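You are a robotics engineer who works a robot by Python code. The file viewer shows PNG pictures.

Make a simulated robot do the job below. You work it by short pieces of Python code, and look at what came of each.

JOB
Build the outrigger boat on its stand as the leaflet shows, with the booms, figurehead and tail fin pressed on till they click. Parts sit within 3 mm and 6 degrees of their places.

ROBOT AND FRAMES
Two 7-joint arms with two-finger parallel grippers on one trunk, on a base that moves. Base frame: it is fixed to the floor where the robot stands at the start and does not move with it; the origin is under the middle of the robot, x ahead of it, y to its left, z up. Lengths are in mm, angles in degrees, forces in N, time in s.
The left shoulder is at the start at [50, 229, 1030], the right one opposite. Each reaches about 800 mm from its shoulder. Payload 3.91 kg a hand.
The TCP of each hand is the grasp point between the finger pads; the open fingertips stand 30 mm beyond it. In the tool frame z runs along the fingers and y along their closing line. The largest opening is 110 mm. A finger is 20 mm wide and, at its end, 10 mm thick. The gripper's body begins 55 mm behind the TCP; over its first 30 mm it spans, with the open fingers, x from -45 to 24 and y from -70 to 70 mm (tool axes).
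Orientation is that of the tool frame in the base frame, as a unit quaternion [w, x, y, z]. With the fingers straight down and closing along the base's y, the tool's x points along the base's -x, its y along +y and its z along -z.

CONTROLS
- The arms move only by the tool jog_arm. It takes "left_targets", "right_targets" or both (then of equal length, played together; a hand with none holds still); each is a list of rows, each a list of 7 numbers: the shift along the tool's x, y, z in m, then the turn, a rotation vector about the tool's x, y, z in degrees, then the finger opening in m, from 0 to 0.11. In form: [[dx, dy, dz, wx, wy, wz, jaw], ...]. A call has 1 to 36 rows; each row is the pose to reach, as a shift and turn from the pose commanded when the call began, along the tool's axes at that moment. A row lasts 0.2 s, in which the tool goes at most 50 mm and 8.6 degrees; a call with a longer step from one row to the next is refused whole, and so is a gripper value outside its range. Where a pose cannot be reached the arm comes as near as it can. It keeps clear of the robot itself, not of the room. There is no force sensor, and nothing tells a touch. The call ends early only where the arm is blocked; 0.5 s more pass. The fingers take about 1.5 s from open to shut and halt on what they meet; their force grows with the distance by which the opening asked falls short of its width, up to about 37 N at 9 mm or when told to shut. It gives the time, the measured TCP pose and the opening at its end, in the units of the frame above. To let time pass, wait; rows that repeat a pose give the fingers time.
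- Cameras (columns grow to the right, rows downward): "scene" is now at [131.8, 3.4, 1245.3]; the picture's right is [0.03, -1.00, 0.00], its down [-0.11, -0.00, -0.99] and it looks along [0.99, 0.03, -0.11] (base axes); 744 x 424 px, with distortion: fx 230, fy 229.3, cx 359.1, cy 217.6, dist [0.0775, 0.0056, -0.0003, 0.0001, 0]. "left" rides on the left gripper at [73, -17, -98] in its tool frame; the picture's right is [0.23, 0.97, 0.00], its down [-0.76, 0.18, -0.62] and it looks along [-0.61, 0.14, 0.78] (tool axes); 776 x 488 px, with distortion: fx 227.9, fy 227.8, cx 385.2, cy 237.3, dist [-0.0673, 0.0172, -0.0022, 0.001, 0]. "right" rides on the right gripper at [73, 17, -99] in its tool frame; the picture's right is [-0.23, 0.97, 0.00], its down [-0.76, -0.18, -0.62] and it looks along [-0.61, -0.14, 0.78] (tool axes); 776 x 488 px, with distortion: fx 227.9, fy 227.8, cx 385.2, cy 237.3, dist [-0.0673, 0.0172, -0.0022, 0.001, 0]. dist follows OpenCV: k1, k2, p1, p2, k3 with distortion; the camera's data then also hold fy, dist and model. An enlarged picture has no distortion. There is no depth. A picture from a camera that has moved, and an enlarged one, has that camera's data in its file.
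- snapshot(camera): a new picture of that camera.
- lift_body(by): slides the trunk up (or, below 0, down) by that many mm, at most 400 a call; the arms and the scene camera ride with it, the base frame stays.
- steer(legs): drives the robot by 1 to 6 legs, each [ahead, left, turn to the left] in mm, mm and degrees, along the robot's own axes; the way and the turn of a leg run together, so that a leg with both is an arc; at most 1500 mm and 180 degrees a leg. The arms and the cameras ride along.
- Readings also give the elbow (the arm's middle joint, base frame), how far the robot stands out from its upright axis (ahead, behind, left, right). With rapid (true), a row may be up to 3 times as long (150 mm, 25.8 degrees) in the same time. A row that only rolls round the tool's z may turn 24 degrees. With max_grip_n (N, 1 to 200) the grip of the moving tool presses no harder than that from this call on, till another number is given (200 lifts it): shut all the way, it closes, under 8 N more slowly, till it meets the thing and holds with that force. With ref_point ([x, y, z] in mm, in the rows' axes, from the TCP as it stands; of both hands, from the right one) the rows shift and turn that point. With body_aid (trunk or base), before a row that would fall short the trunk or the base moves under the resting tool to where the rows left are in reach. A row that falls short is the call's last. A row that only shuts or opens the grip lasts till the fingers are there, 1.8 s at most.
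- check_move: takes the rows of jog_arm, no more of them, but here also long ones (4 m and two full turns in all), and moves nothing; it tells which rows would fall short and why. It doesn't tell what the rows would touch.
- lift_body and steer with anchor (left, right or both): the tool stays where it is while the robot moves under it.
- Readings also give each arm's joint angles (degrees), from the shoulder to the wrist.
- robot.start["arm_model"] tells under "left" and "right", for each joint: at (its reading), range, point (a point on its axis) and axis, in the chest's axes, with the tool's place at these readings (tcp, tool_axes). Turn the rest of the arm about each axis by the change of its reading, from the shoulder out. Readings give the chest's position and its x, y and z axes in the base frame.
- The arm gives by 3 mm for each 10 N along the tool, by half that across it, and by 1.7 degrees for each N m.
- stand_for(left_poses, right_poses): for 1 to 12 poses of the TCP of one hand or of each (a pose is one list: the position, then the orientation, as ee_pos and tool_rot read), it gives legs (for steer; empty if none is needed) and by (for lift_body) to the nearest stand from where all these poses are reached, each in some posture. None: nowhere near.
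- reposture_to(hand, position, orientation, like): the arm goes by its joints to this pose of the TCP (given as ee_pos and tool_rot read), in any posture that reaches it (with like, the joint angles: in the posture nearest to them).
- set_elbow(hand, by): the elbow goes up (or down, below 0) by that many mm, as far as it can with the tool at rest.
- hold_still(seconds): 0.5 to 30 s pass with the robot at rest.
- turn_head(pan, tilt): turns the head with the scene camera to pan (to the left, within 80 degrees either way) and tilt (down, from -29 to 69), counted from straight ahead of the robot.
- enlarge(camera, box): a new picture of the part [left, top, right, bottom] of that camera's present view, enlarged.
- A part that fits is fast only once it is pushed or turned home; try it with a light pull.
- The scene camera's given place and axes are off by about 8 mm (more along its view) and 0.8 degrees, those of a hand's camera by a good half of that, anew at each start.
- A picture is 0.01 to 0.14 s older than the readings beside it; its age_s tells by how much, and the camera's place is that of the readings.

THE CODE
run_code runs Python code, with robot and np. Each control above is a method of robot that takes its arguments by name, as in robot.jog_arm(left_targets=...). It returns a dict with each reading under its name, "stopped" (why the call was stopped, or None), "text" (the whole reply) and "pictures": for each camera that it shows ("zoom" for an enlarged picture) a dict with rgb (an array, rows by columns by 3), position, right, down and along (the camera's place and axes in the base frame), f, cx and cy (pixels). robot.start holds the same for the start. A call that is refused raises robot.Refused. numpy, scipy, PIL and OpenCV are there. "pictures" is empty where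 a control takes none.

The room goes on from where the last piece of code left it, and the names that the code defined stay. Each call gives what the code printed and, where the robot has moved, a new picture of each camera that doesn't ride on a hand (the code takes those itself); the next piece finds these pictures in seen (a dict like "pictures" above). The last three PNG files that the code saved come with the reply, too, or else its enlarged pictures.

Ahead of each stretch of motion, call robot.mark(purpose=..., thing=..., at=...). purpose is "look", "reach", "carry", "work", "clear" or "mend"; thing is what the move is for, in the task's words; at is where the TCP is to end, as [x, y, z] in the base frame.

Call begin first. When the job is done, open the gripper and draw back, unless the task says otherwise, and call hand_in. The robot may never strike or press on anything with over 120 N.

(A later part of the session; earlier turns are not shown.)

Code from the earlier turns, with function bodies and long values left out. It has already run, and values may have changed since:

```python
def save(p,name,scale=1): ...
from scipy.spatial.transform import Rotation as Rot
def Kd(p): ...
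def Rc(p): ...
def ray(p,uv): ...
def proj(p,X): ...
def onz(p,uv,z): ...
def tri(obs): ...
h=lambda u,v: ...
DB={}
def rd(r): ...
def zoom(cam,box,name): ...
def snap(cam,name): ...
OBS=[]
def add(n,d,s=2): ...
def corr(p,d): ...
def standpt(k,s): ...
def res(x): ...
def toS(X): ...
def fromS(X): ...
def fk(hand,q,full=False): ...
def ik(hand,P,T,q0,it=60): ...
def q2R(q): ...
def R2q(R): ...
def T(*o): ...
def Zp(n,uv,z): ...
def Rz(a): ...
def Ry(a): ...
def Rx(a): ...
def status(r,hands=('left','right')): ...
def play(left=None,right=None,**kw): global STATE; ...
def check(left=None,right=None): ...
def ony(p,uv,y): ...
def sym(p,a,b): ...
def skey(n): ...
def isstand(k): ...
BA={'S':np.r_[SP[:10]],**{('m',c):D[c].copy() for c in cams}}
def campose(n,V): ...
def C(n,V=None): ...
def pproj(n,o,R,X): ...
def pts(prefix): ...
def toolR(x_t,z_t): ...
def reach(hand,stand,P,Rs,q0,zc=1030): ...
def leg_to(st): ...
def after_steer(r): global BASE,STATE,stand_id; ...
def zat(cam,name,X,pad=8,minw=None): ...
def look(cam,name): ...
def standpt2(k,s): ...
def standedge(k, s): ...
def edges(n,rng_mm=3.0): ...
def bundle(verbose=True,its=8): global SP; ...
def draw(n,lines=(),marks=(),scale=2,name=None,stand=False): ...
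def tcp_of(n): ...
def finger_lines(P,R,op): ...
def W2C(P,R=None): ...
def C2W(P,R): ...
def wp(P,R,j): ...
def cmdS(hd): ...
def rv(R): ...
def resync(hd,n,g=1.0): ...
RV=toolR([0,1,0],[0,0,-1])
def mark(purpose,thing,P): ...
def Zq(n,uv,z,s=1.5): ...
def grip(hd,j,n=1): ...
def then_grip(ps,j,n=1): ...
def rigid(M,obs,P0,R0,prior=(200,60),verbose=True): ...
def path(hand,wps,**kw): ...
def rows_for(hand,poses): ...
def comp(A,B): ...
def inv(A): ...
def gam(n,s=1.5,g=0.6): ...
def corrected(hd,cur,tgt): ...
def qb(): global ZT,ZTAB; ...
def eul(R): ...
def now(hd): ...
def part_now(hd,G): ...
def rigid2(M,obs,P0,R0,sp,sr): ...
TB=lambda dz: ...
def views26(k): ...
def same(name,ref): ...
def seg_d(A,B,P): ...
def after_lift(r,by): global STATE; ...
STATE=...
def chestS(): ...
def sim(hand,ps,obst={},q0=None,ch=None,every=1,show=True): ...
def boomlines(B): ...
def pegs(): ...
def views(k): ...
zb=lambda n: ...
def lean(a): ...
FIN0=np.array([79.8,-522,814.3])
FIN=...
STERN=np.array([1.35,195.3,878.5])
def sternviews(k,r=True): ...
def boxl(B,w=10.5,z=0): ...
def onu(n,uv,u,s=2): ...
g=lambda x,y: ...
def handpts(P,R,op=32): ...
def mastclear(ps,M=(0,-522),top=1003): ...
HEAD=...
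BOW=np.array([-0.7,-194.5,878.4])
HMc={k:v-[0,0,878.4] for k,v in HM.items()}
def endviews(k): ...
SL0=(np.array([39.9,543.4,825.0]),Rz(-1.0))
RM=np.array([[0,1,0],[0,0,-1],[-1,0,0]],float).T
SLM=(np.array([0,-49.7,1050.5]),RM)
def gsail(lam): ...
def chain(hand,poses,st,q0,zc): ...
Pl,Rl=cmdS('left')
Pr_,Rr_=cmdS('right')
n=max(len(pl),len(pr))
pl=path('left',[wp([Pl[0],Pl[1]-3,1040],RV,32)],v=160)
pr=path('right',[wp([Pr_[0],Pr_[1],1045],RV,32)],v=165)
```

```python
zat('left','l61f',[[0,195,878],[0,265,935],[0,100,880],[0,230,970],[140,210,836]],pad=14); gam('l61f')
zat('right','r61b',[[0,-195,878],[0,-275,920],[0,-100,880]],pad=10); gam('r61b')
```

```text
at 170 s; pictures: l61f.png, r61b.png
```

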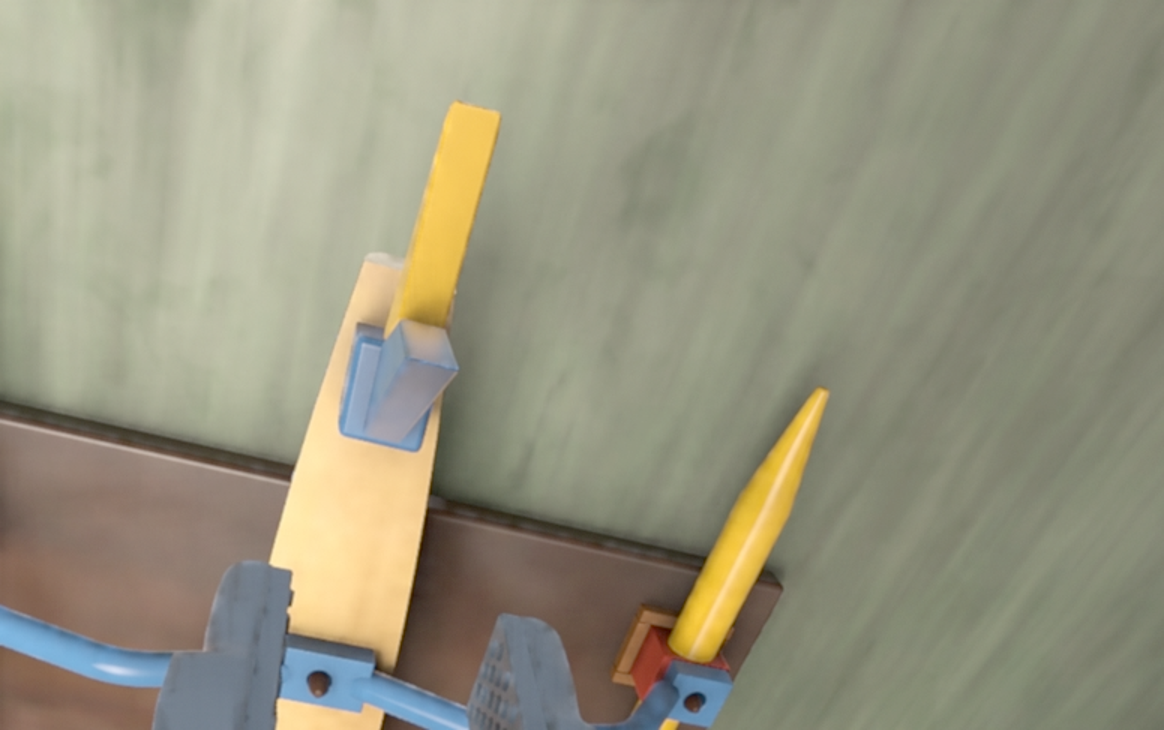

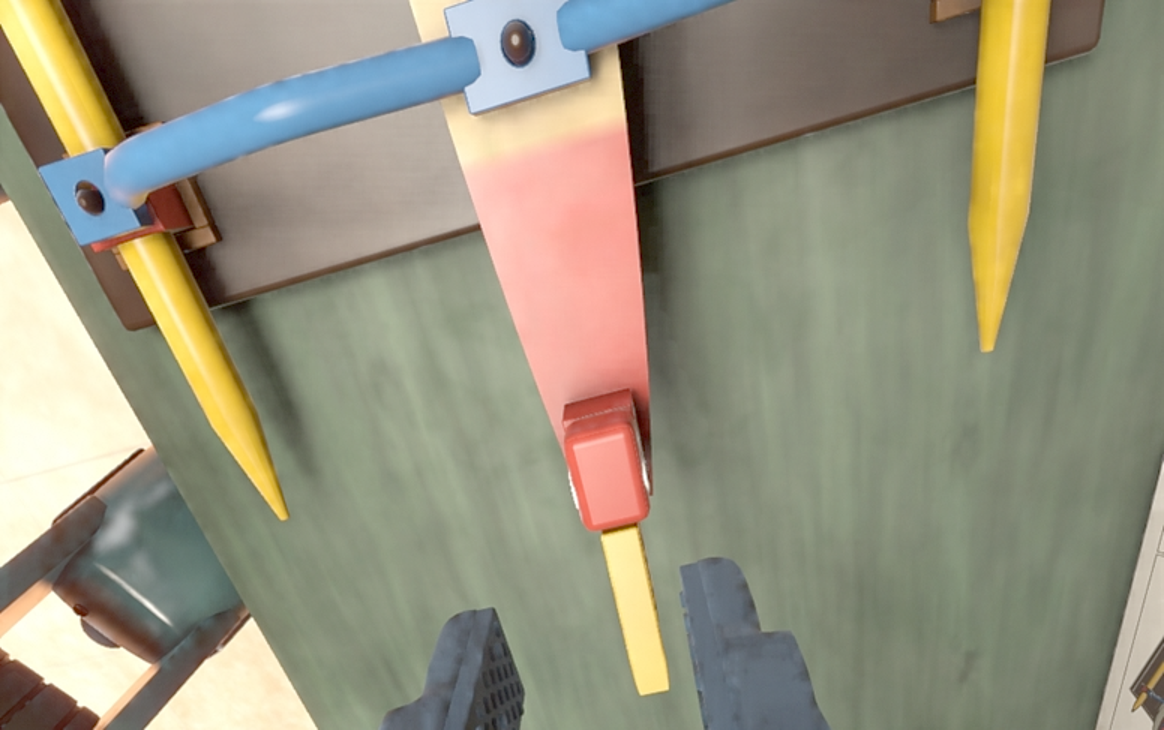

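```python
add('l61f',{'FF3.tipL':(823,390),'FL.nl':(643,607)},1.5); add('s61f',{'FF3.tipL':(821,84),'C.nl':(1038,598)},1.5)
add('r61b',{'FF3.tipR':(987,350),'NR.fr':(215,243),'FR.nr':(935,22)},1.5); add('s61a',{'FR.nr':(372,145),'FR.nl':(261,149)},1.5)
for n in('l61f','s61f','s61a','r61b','r61a'): edges(n)
qb()
F61=rigid2(FIN,[('s61f',1.5,{'bn':(240,243),'yn':(160,333),'yf':(180,297),'b_nl':(545,479),'b_nr':(631,474),'b_fr':(669,392)}),('l61f',1.5,{'bn':(411,358),'bf':(458,369),'yn':(454,101),'yf':(501,112),'b_nl':(358,322)})],STERN,np.eye(3),[10,10,10],[5,5,5])
F49=rigid2(FIN,[('s49a',1.5,{'bn':(211,240),'bf':(235,207),'yn':(155,336),'yf':(176,303),'b_nl':(545,472),'b_nr':(630,464),'b_fr':(667,381)})],STERN,np.eye(3),[.5,.5,10],[5,5,5])
H61=rigid2(HEAD,[('s61a',1.5,{'up_n':(1034,294),'up_f':(1023,256),'lo_n':(967,354),'b_nl':(644,434),'b_nr':(735,430),'t_nl':(646,390)}),('r61b',1.5,{'b_nl':(565,404),'b_fl':(630,389),'up_n':(640,695),'up_f':(669,690)})],BOW,np.eye(3),[10,10,10],[5,5,5])
HH=rigid2(HMc,[('s61a',1.5,{'bow_s':(793,431),'c_nr':(328,456),'c_fr':(328,335)}),('s61f',1.5,{'stern_s':(478,489),'pegA':(981,381)}),('r61b',1.5,{'c_nr':(472,115),'c_fr':(591,77)}),('l61f',1.5,{'stern_s':(364,260),'pegA':(318,689)})],[0,0,878.4],np.eye(3),[10,10,10],[3,1,3])
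```

```text
med res 0.34 stand [806.58 279.31 822.77  13.2  139.97  99.86  37.12  33.12  43.
  bad l61f [('FL.nl', np.float64(3.5))] 0/0 edges
  bad s61f [('C.nl', np.float64(3.2))] 0/1 edges
  bad r61b [('FF3.tipR', np.float64(2.4)), ('NR.fr', np.float64(5.1)), ('FR.nr', np.float64(2.4))] 0/0 edges
P [  1.37 195.88 877.71] yaw,pitch(u),roll(v) [-0.21  3.53 -0.07] sd [0.18 0.19 0.21 0.15 0.14 0.18] med 1.19 [(('s61f', 'b_nl'), 2.4), (('s61f', 'b_nr'), 2.3)]
P [  1.62 195.28 879.29] yaw,pitch(u),roll(v) [-0.46 -1.65  0.48] sd [0.31 0.37 0.44 0.24 0.26 0.23] med 0.57 [(('s49a', 'b_fr'), 2.7)]
P [   0.47 -194.55  878.95] yaw,pitch(u),roll(v) [-0.8  -0.71  2.49] sd [0.24 0.2  0.48 0.44 0.83 0.41] med 1.78 [(('s61a', 'lo_n'), 2.3), (('s61a', 't_nl'), 2.1), (('r61b', 'up_f'), 2.6)]
P [  0.79   0.3  877.63] yaw,pitch(u),roll(v) [ 0.26  0.23 -0.78] sd [0.16 0.13 0.29 0.1  0.74 0.05] med 1.51 [(('r61b', 'c_nr'), 5.1), (('r61b', 'c_fr'), 4.3), (('l61f', 'pegA'), 2.6)]
at 170 s; pictures: none, as the robot has not moved
```

```python
for k in(58,60): gam(f'l{k}f',1.5)
for n,d in(('l56f',{'bn':(552,683),'bf':(669,699),'yn':(652,119),'yf':(745,144),'b_nl':(455,433)}),('l57f',{'bn':(549,622),'bf':(660,638),'yn':(645,83),'yf':(735,107),'b_nl':(456,383)})):
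    Tn=tcp_of(n); F=rigid2(FIN,[(n,1.5,d)],Tn[0]+[0,0,-36],np.eye(3),[3,3,3],[5,1,2]); print(n,Tn[0]-F[0])
look('scene','S61b'); zat('scene','s61g',[[0,195,885]],minw=50); gam('s61g',2)
```

```text
P [ -0.67 194.48 887.61] yaw,pitch(u),roll(v) [-0.69 -0.4  -0.37] sd [0.2  0.17 0.28 0.15 0.17 0.19] med 1.63 [(('l56f', 'bn'), 6.9), (('l56f', 'bf'), 3.0)]
l56f [-0.06 -0.32 37.07]
P [ -0.68 195.68 878.43] yaw,pitch(u),roll(v) [-0.94 -0.22 -0.58] sd [0.21 0.17 0.29 0.15 0.17 0.19] med 1.39 [(('l57f', 'bn'), 5.9), (('l57f', 'bf'), 2.8)]
l57f [-0.1  -0.35 36.86]
at 170 s; pictures: l58f.png, l60f.png, s61g.png
```

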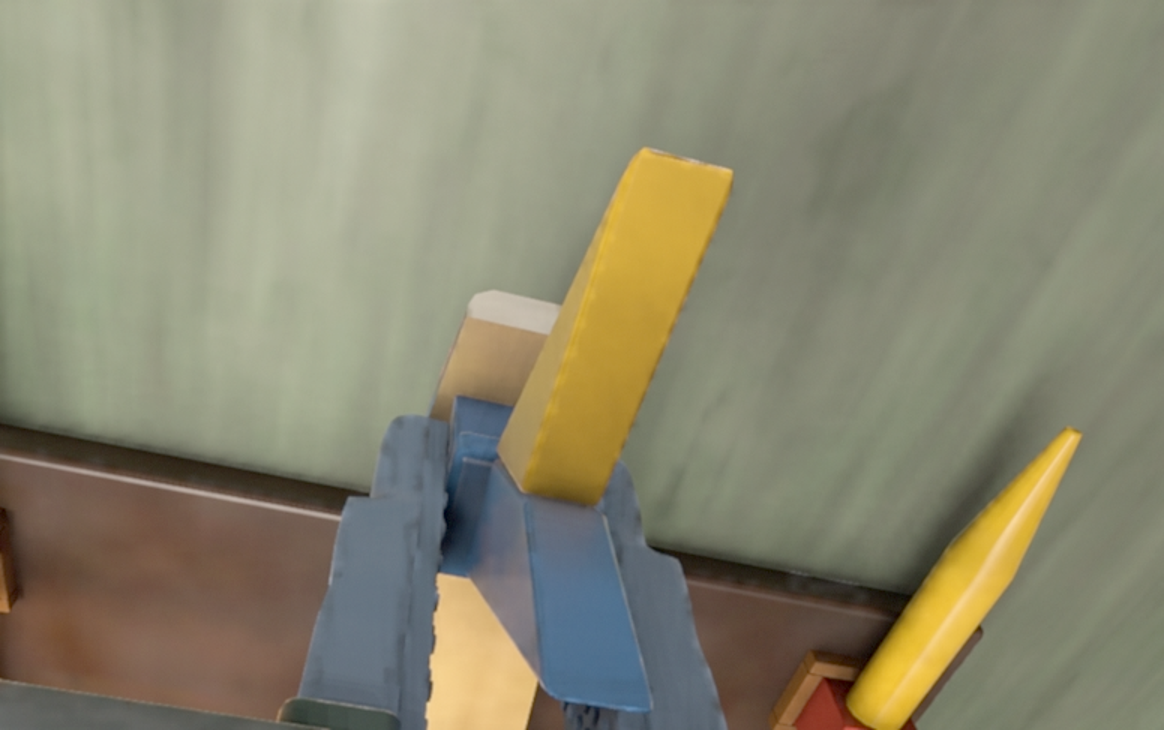

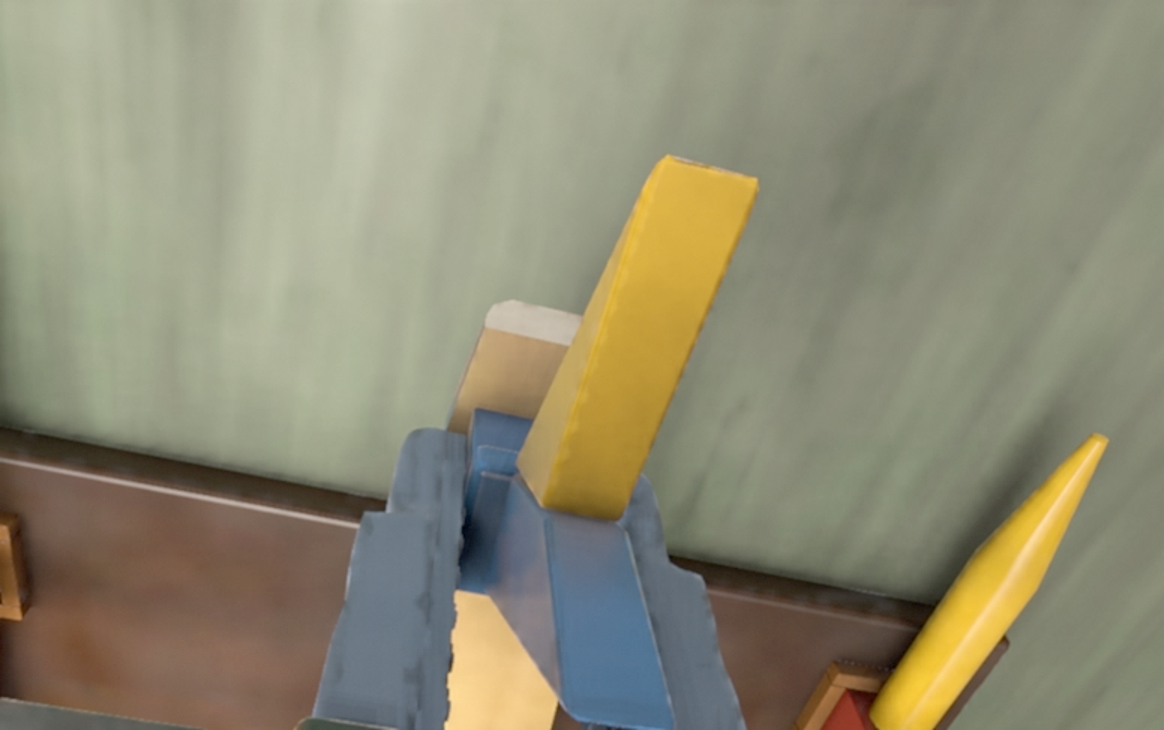

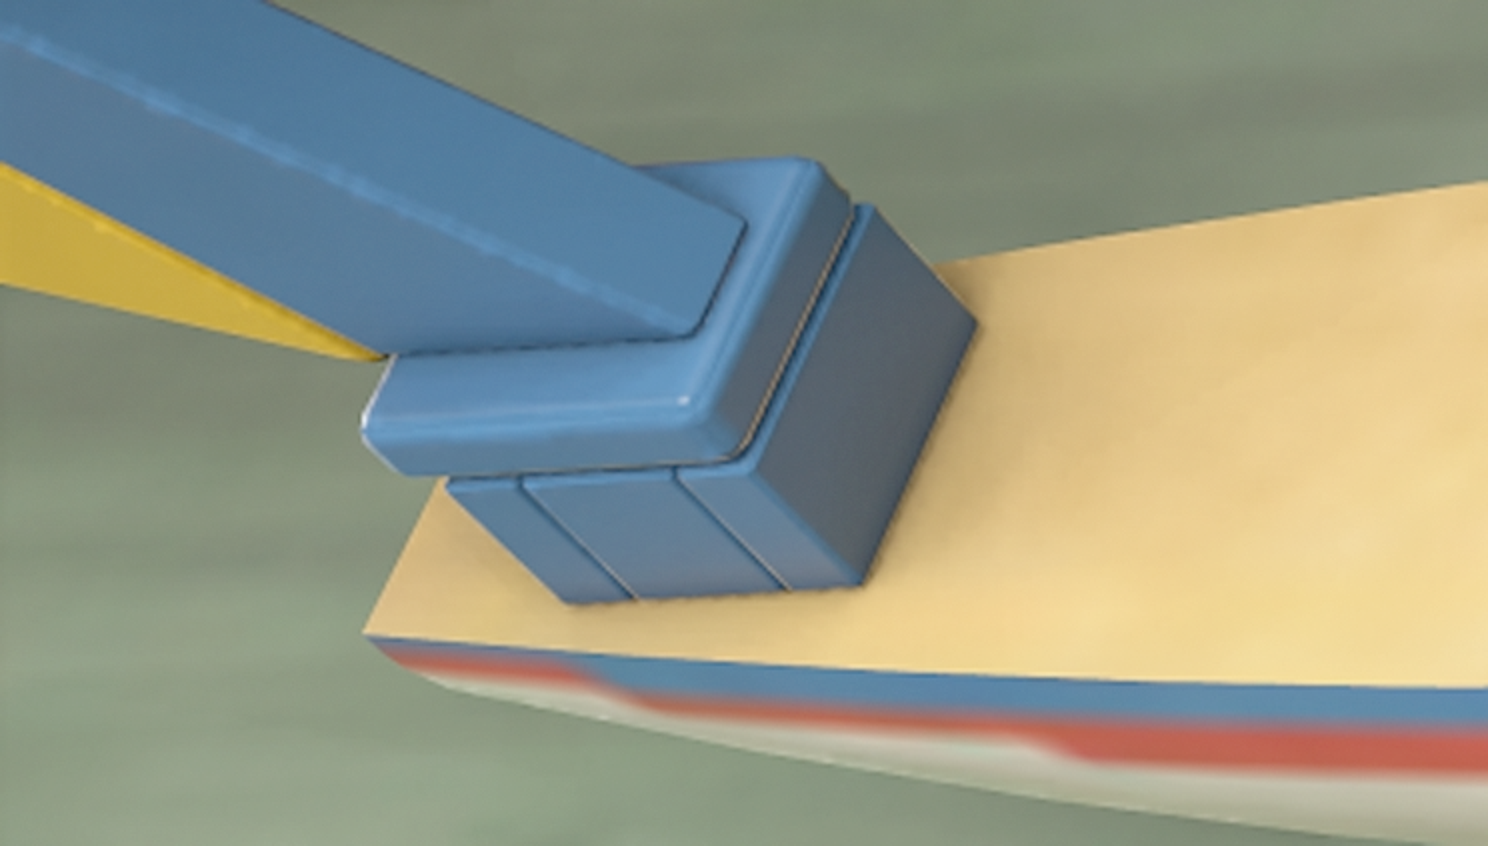

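```python
for h_ in(16,17,18):
    BX={'b_nl':(-10.6,10.6,0),'b_nr':(-10.6,-10.6,0),'b_fr':(10.6,-10.6,0),'t_nl':(-10.6,10.6,h_),'t_nr':(-10.6,-10.6,h_),'t_fr':(10.6,-10.6,h_)}
    rigid2(BX,[('s61g',2,{'b_nl':(566,603),'b_nr':(863,585),'b_fr':(977,322),'t_nl':(445,483),'t_nr':(752,470),'t_fr':(874,203)})],STERN,np.eye(3),[2,2,2],[5,5,5])
# and on the holder
rigid2(BX,[('s42a',2,{'b_nl':(497,683),'b_nr':(595,677),'t_nl':(520,637),'t_nr':(624,628)})],FIN0,np.eye(3),[2,2,2],[5,1,1])
```

```text
P [ -1.6  192.54 882.97] yaw,pitch(u),roll(v) [ 0.13 -1.25  1.36] sd [0.83 1.01 1.43 0.28 0.33 0.26] med 1.55 [(('s61g', 'b_nr'), 3.2), (('s61g', 't_nl'), 5.1), (('s61g', 't_fr'), 2.2)]
P [ -1.01 193.24 881.94] yaw,pitch(u),roll(v) [0.01 0.19 0.35] sd [0.7  0.85 1.2  0.27 0.31 0.24] med 0.83 [(('s61g', 't_nl'), 2.5)]
P [  0.11 194.6  880.03] yaw,pitch(u),roll(v) [-0.06  1.62 -0.81] sd [0.59 0.71 1.   0.26 0.29 0.24] med 0.66 []
P [  80.23 -521.92  814.42] yaw,pitch(u),roll(v) [-0.83 -3.86 -0.49] sd [0.95 1.02 1.44 0.86 0.76 0.74] med 0.65 []
at 170 s; pictures: none, as the robot has not moved
```

```python
OBS[:]=[o for o in OBS if not((o[0]=='r61b' and o[1]=='NR.fr'))]
leg=leg_to((-470,-30,0)); print(leg)
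mark('reach','mast',[0.5,-522,1006])
r=robot.steer(legs=[leg]); after_steer(r)
r=robot.turn_head(pan=-4,tilt=44); STATE=rd(r)
look('scene','S62'); look('left','L62'); look('right','R62')
save(DB['S62'],'S62.png',2); save(DB['L62'],'L62.png',2); save(DB['R62'],'R62.png',2)
```

```text
[-48.40403434608881, 143.99679928886118, -28.80079839479152]
t=172.1 stopped=None
 left: S=[  40.95   87.76 1037.9 ] err(S)=[ 3.41 -4.34 -2.1 ] rot=[-0.14  0.18 -0.58] open=32.5 q=[99.5, 27.9, -99.2, 85.4, 98.9, -86.0, -62.6] elbow=[-140.22  331.78 1247.7 ]
 right: S=[-148.04 -247.24 1044.9 ] err(S)=[-0.76 -4.35 -0.1 ] rot=[ 0.02  0.16 -0.17] open=32.6 q=[99.6, 62.8, -93.0, 133.8, -82.9, 91.0, 9.8] elbow=[-264.32 -522.76 1228.4 ]
 chest=[353.8, 143.0, 1202.6] base=[354.4, 145.4, 13.5]
base in S [-470.81  -27.12    0.  ] 0.3007983947915225
at 173 s; pictures: scene, S62.png, L62.png, R62.png
```

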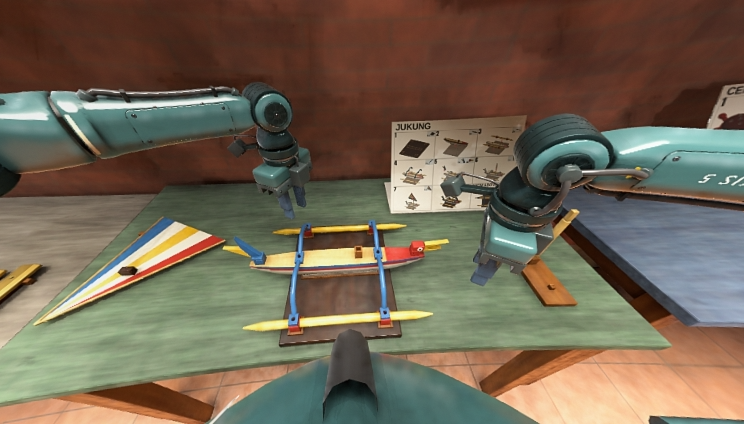

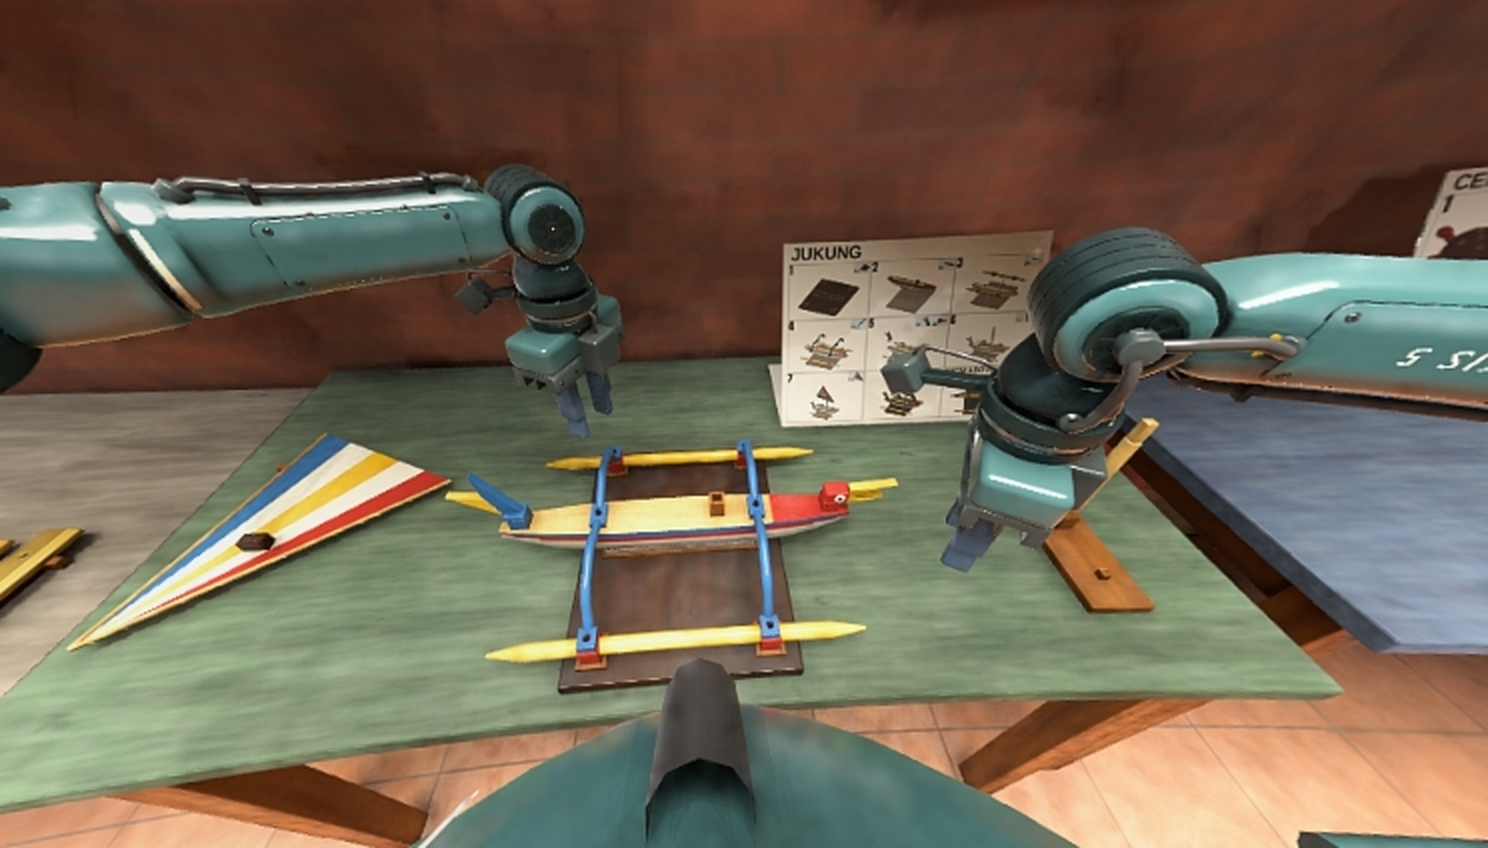

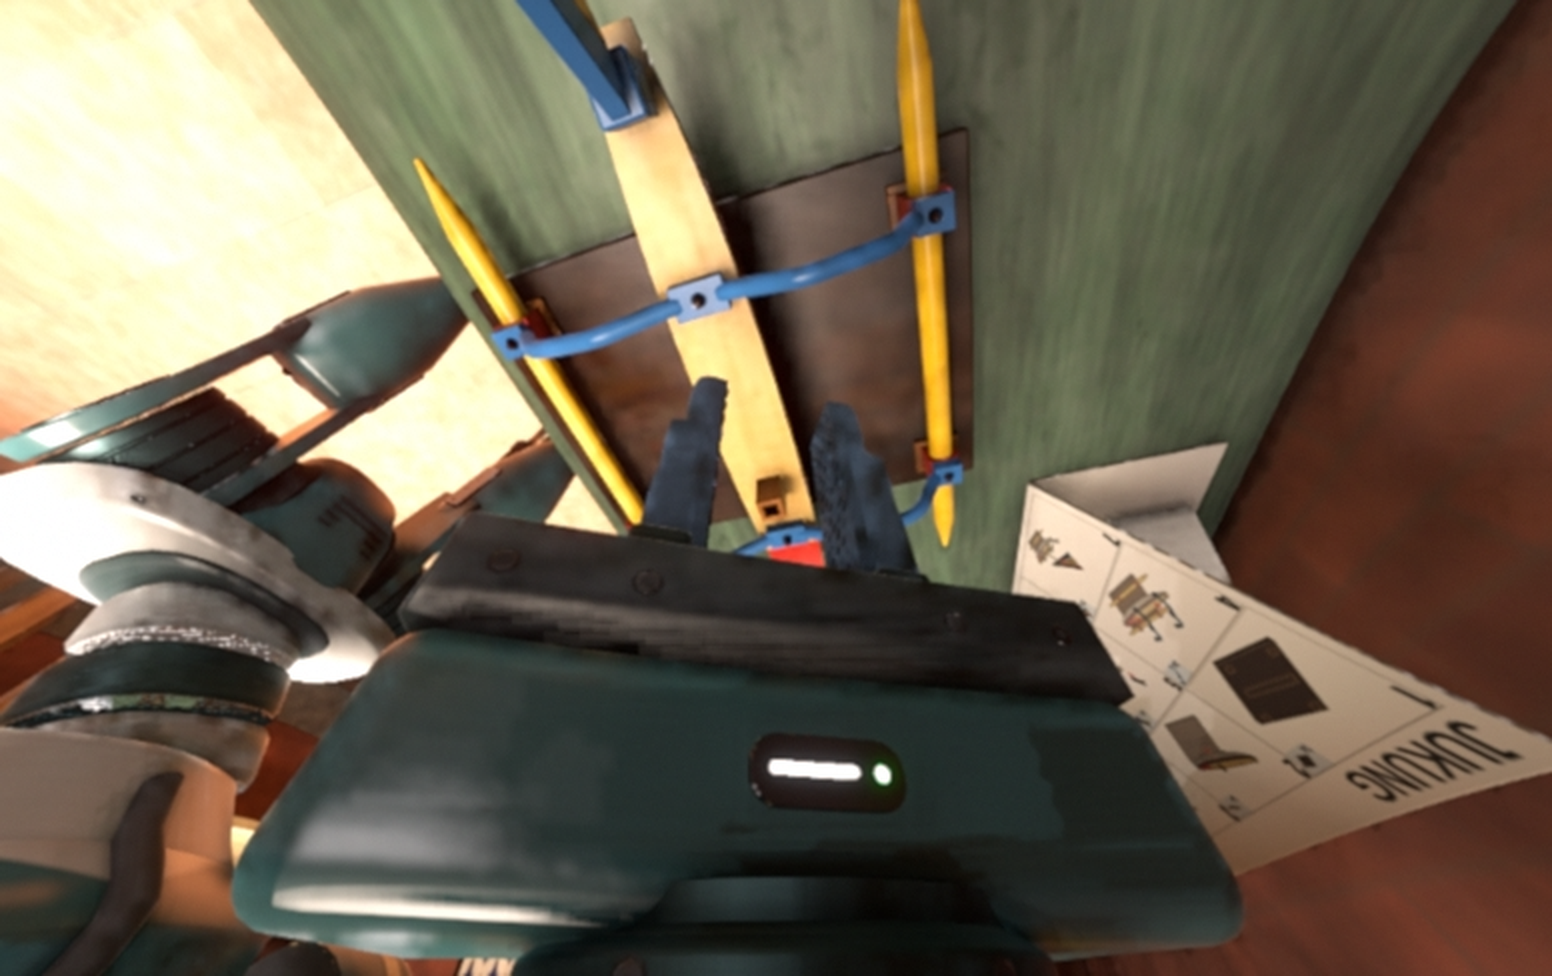

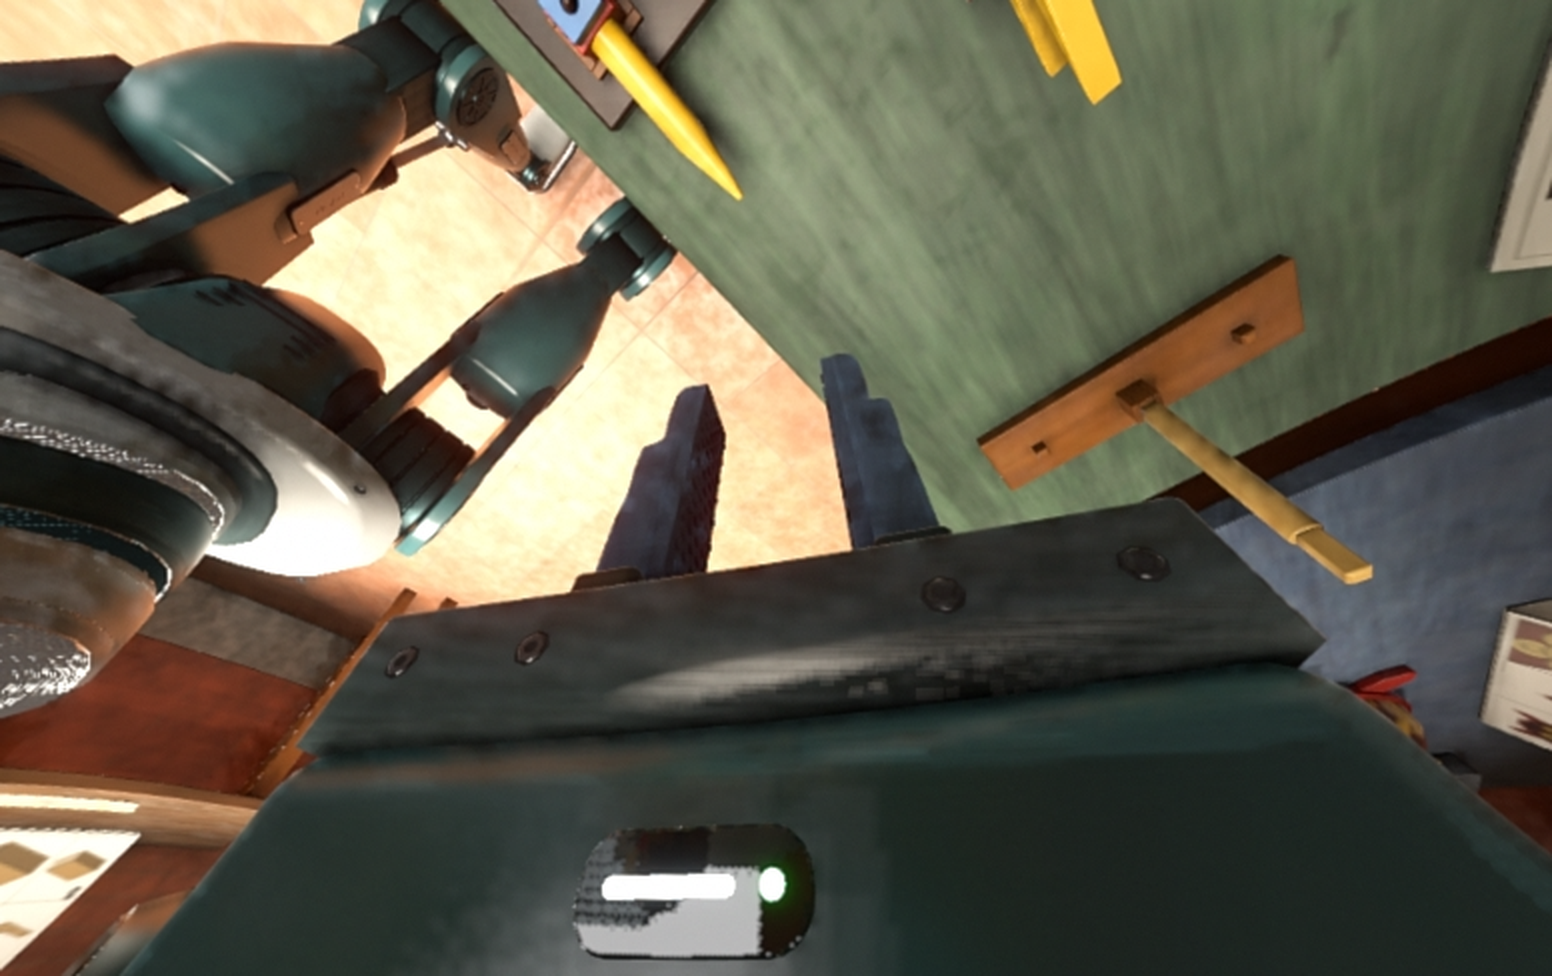

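```python
zat('scene','s62a',[[-160,125,820],[-160,-125,820],[0,-100,900],[0,100,900]],pad=6); gam('s62a',2)
zat('scene','s62b',[[160,125,850],[160,-125,850],[0,-100,820],[0,100,820]],pad=6); gam('s62b',2)
zat('right','r62m',[[0,-522,814],[0,-522,1004],[80,-522,814]],pad=8); gam('r62m',2)
zat('scene','s62m',[[0,-522,814],[0,-522,1004],[-120,-522,814]],pad=6)
zat('left','l62a',[[-160,125,820],[160,125,820],[160,-125,820],[0,-50,905]],pad=6)
zat('left','l62s',[[0,-50,905],[0,-50,878]],minw=100)
zat('scene','s62s',[[50,540,840],[-73,645,815],[138,352,812],[257,581,814]],pad=6)
```

```text
at 173 s; pictures: s62a.png, s62b.png, r62m.png
```

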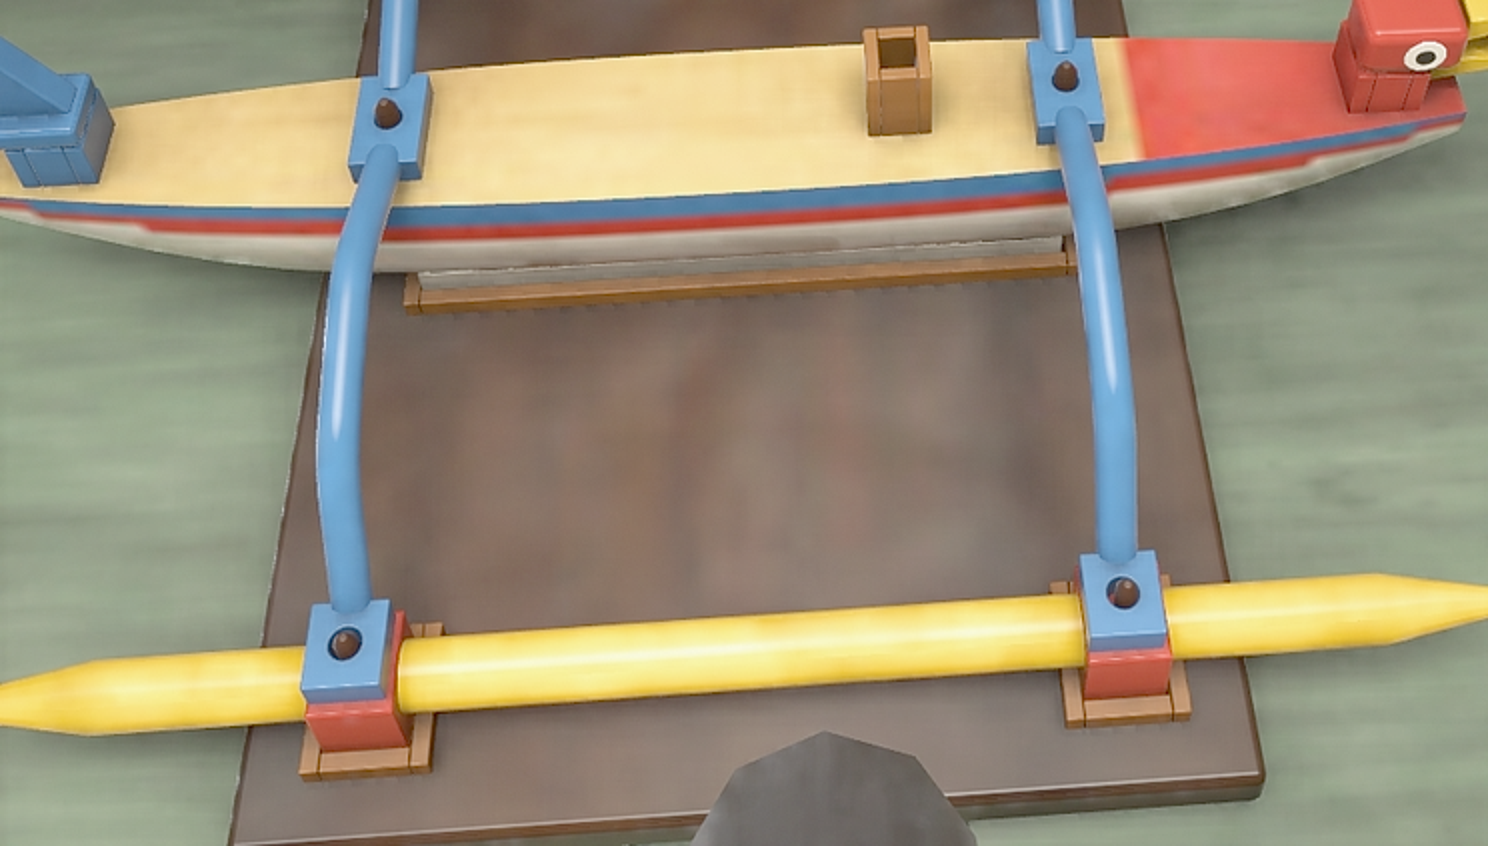

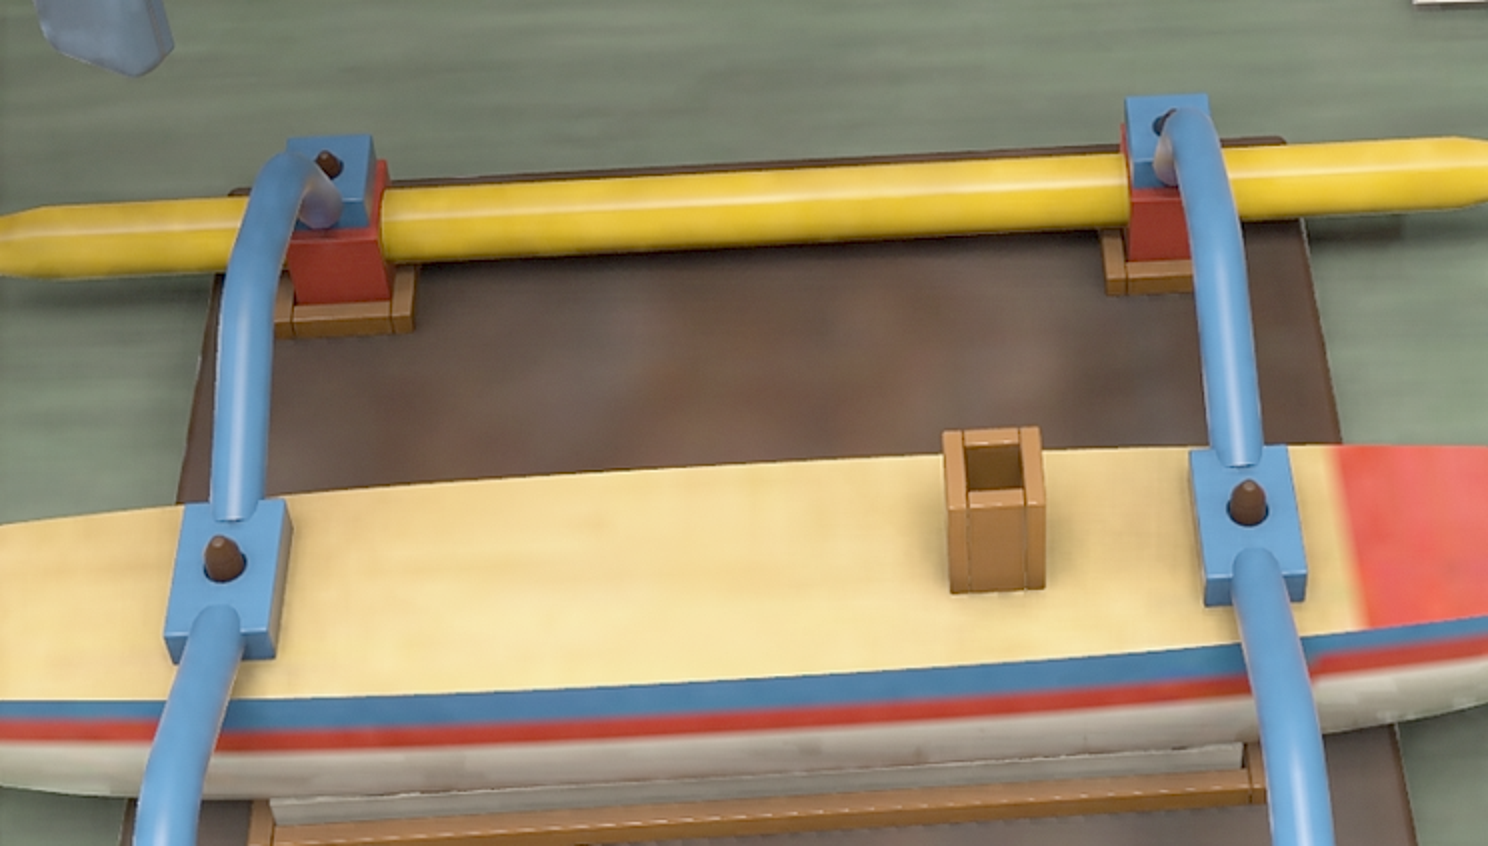

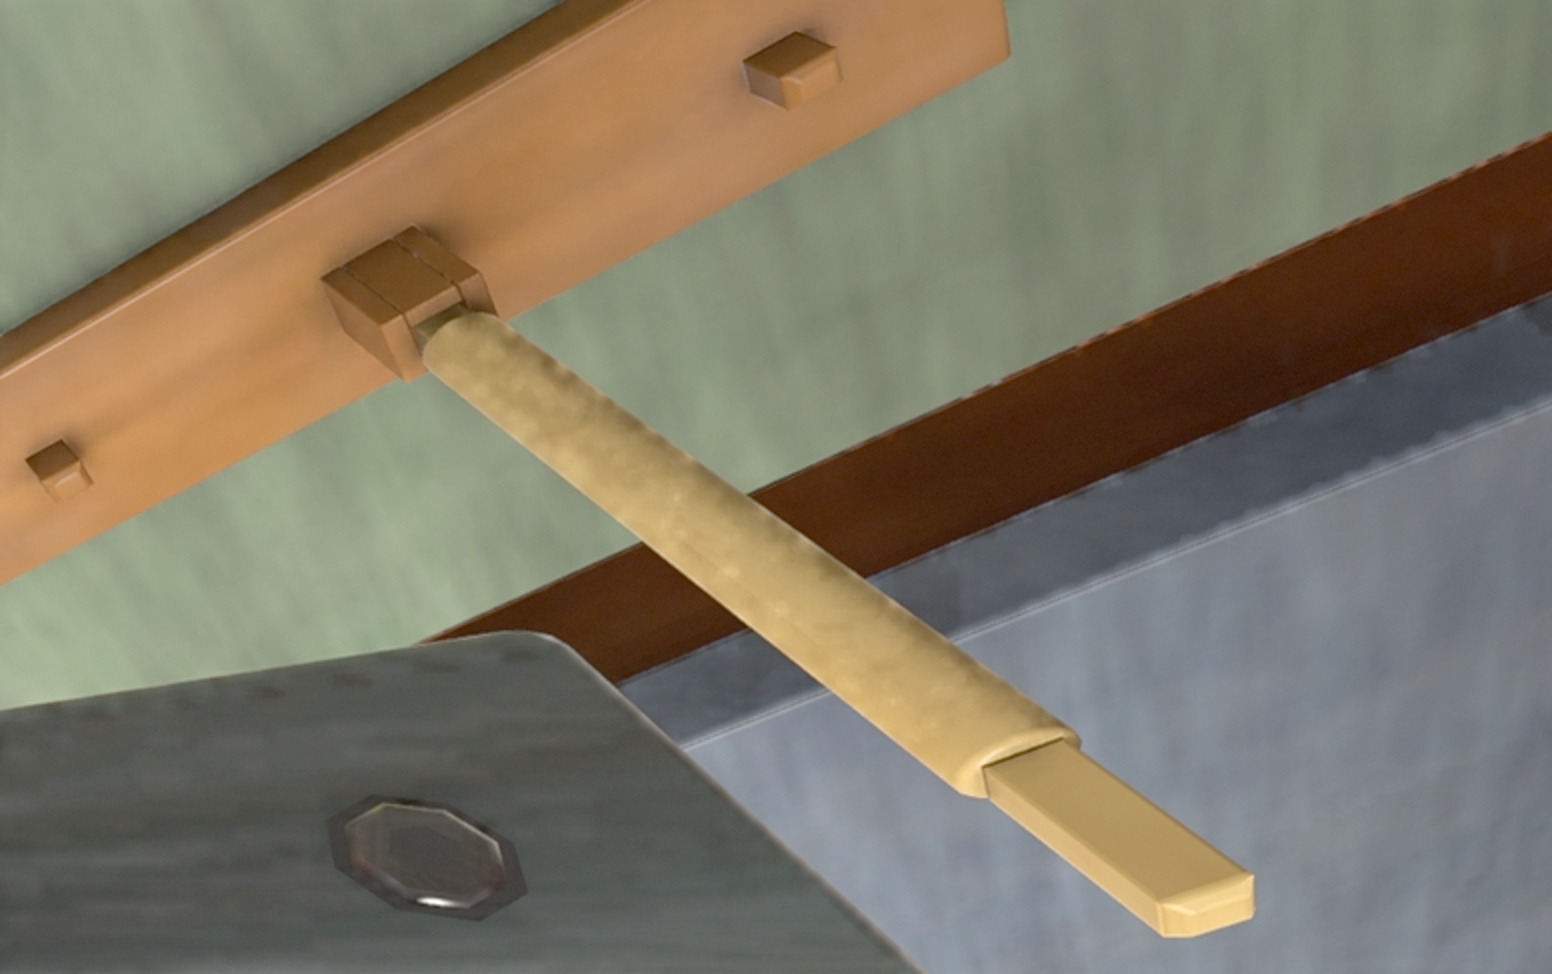

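```python
gam('s62m',2); gam('l62a',2); gam('l62s',1.5)
```

```text
at 173 s; pictures: s62m.png, l62a.png, l62s.png
```

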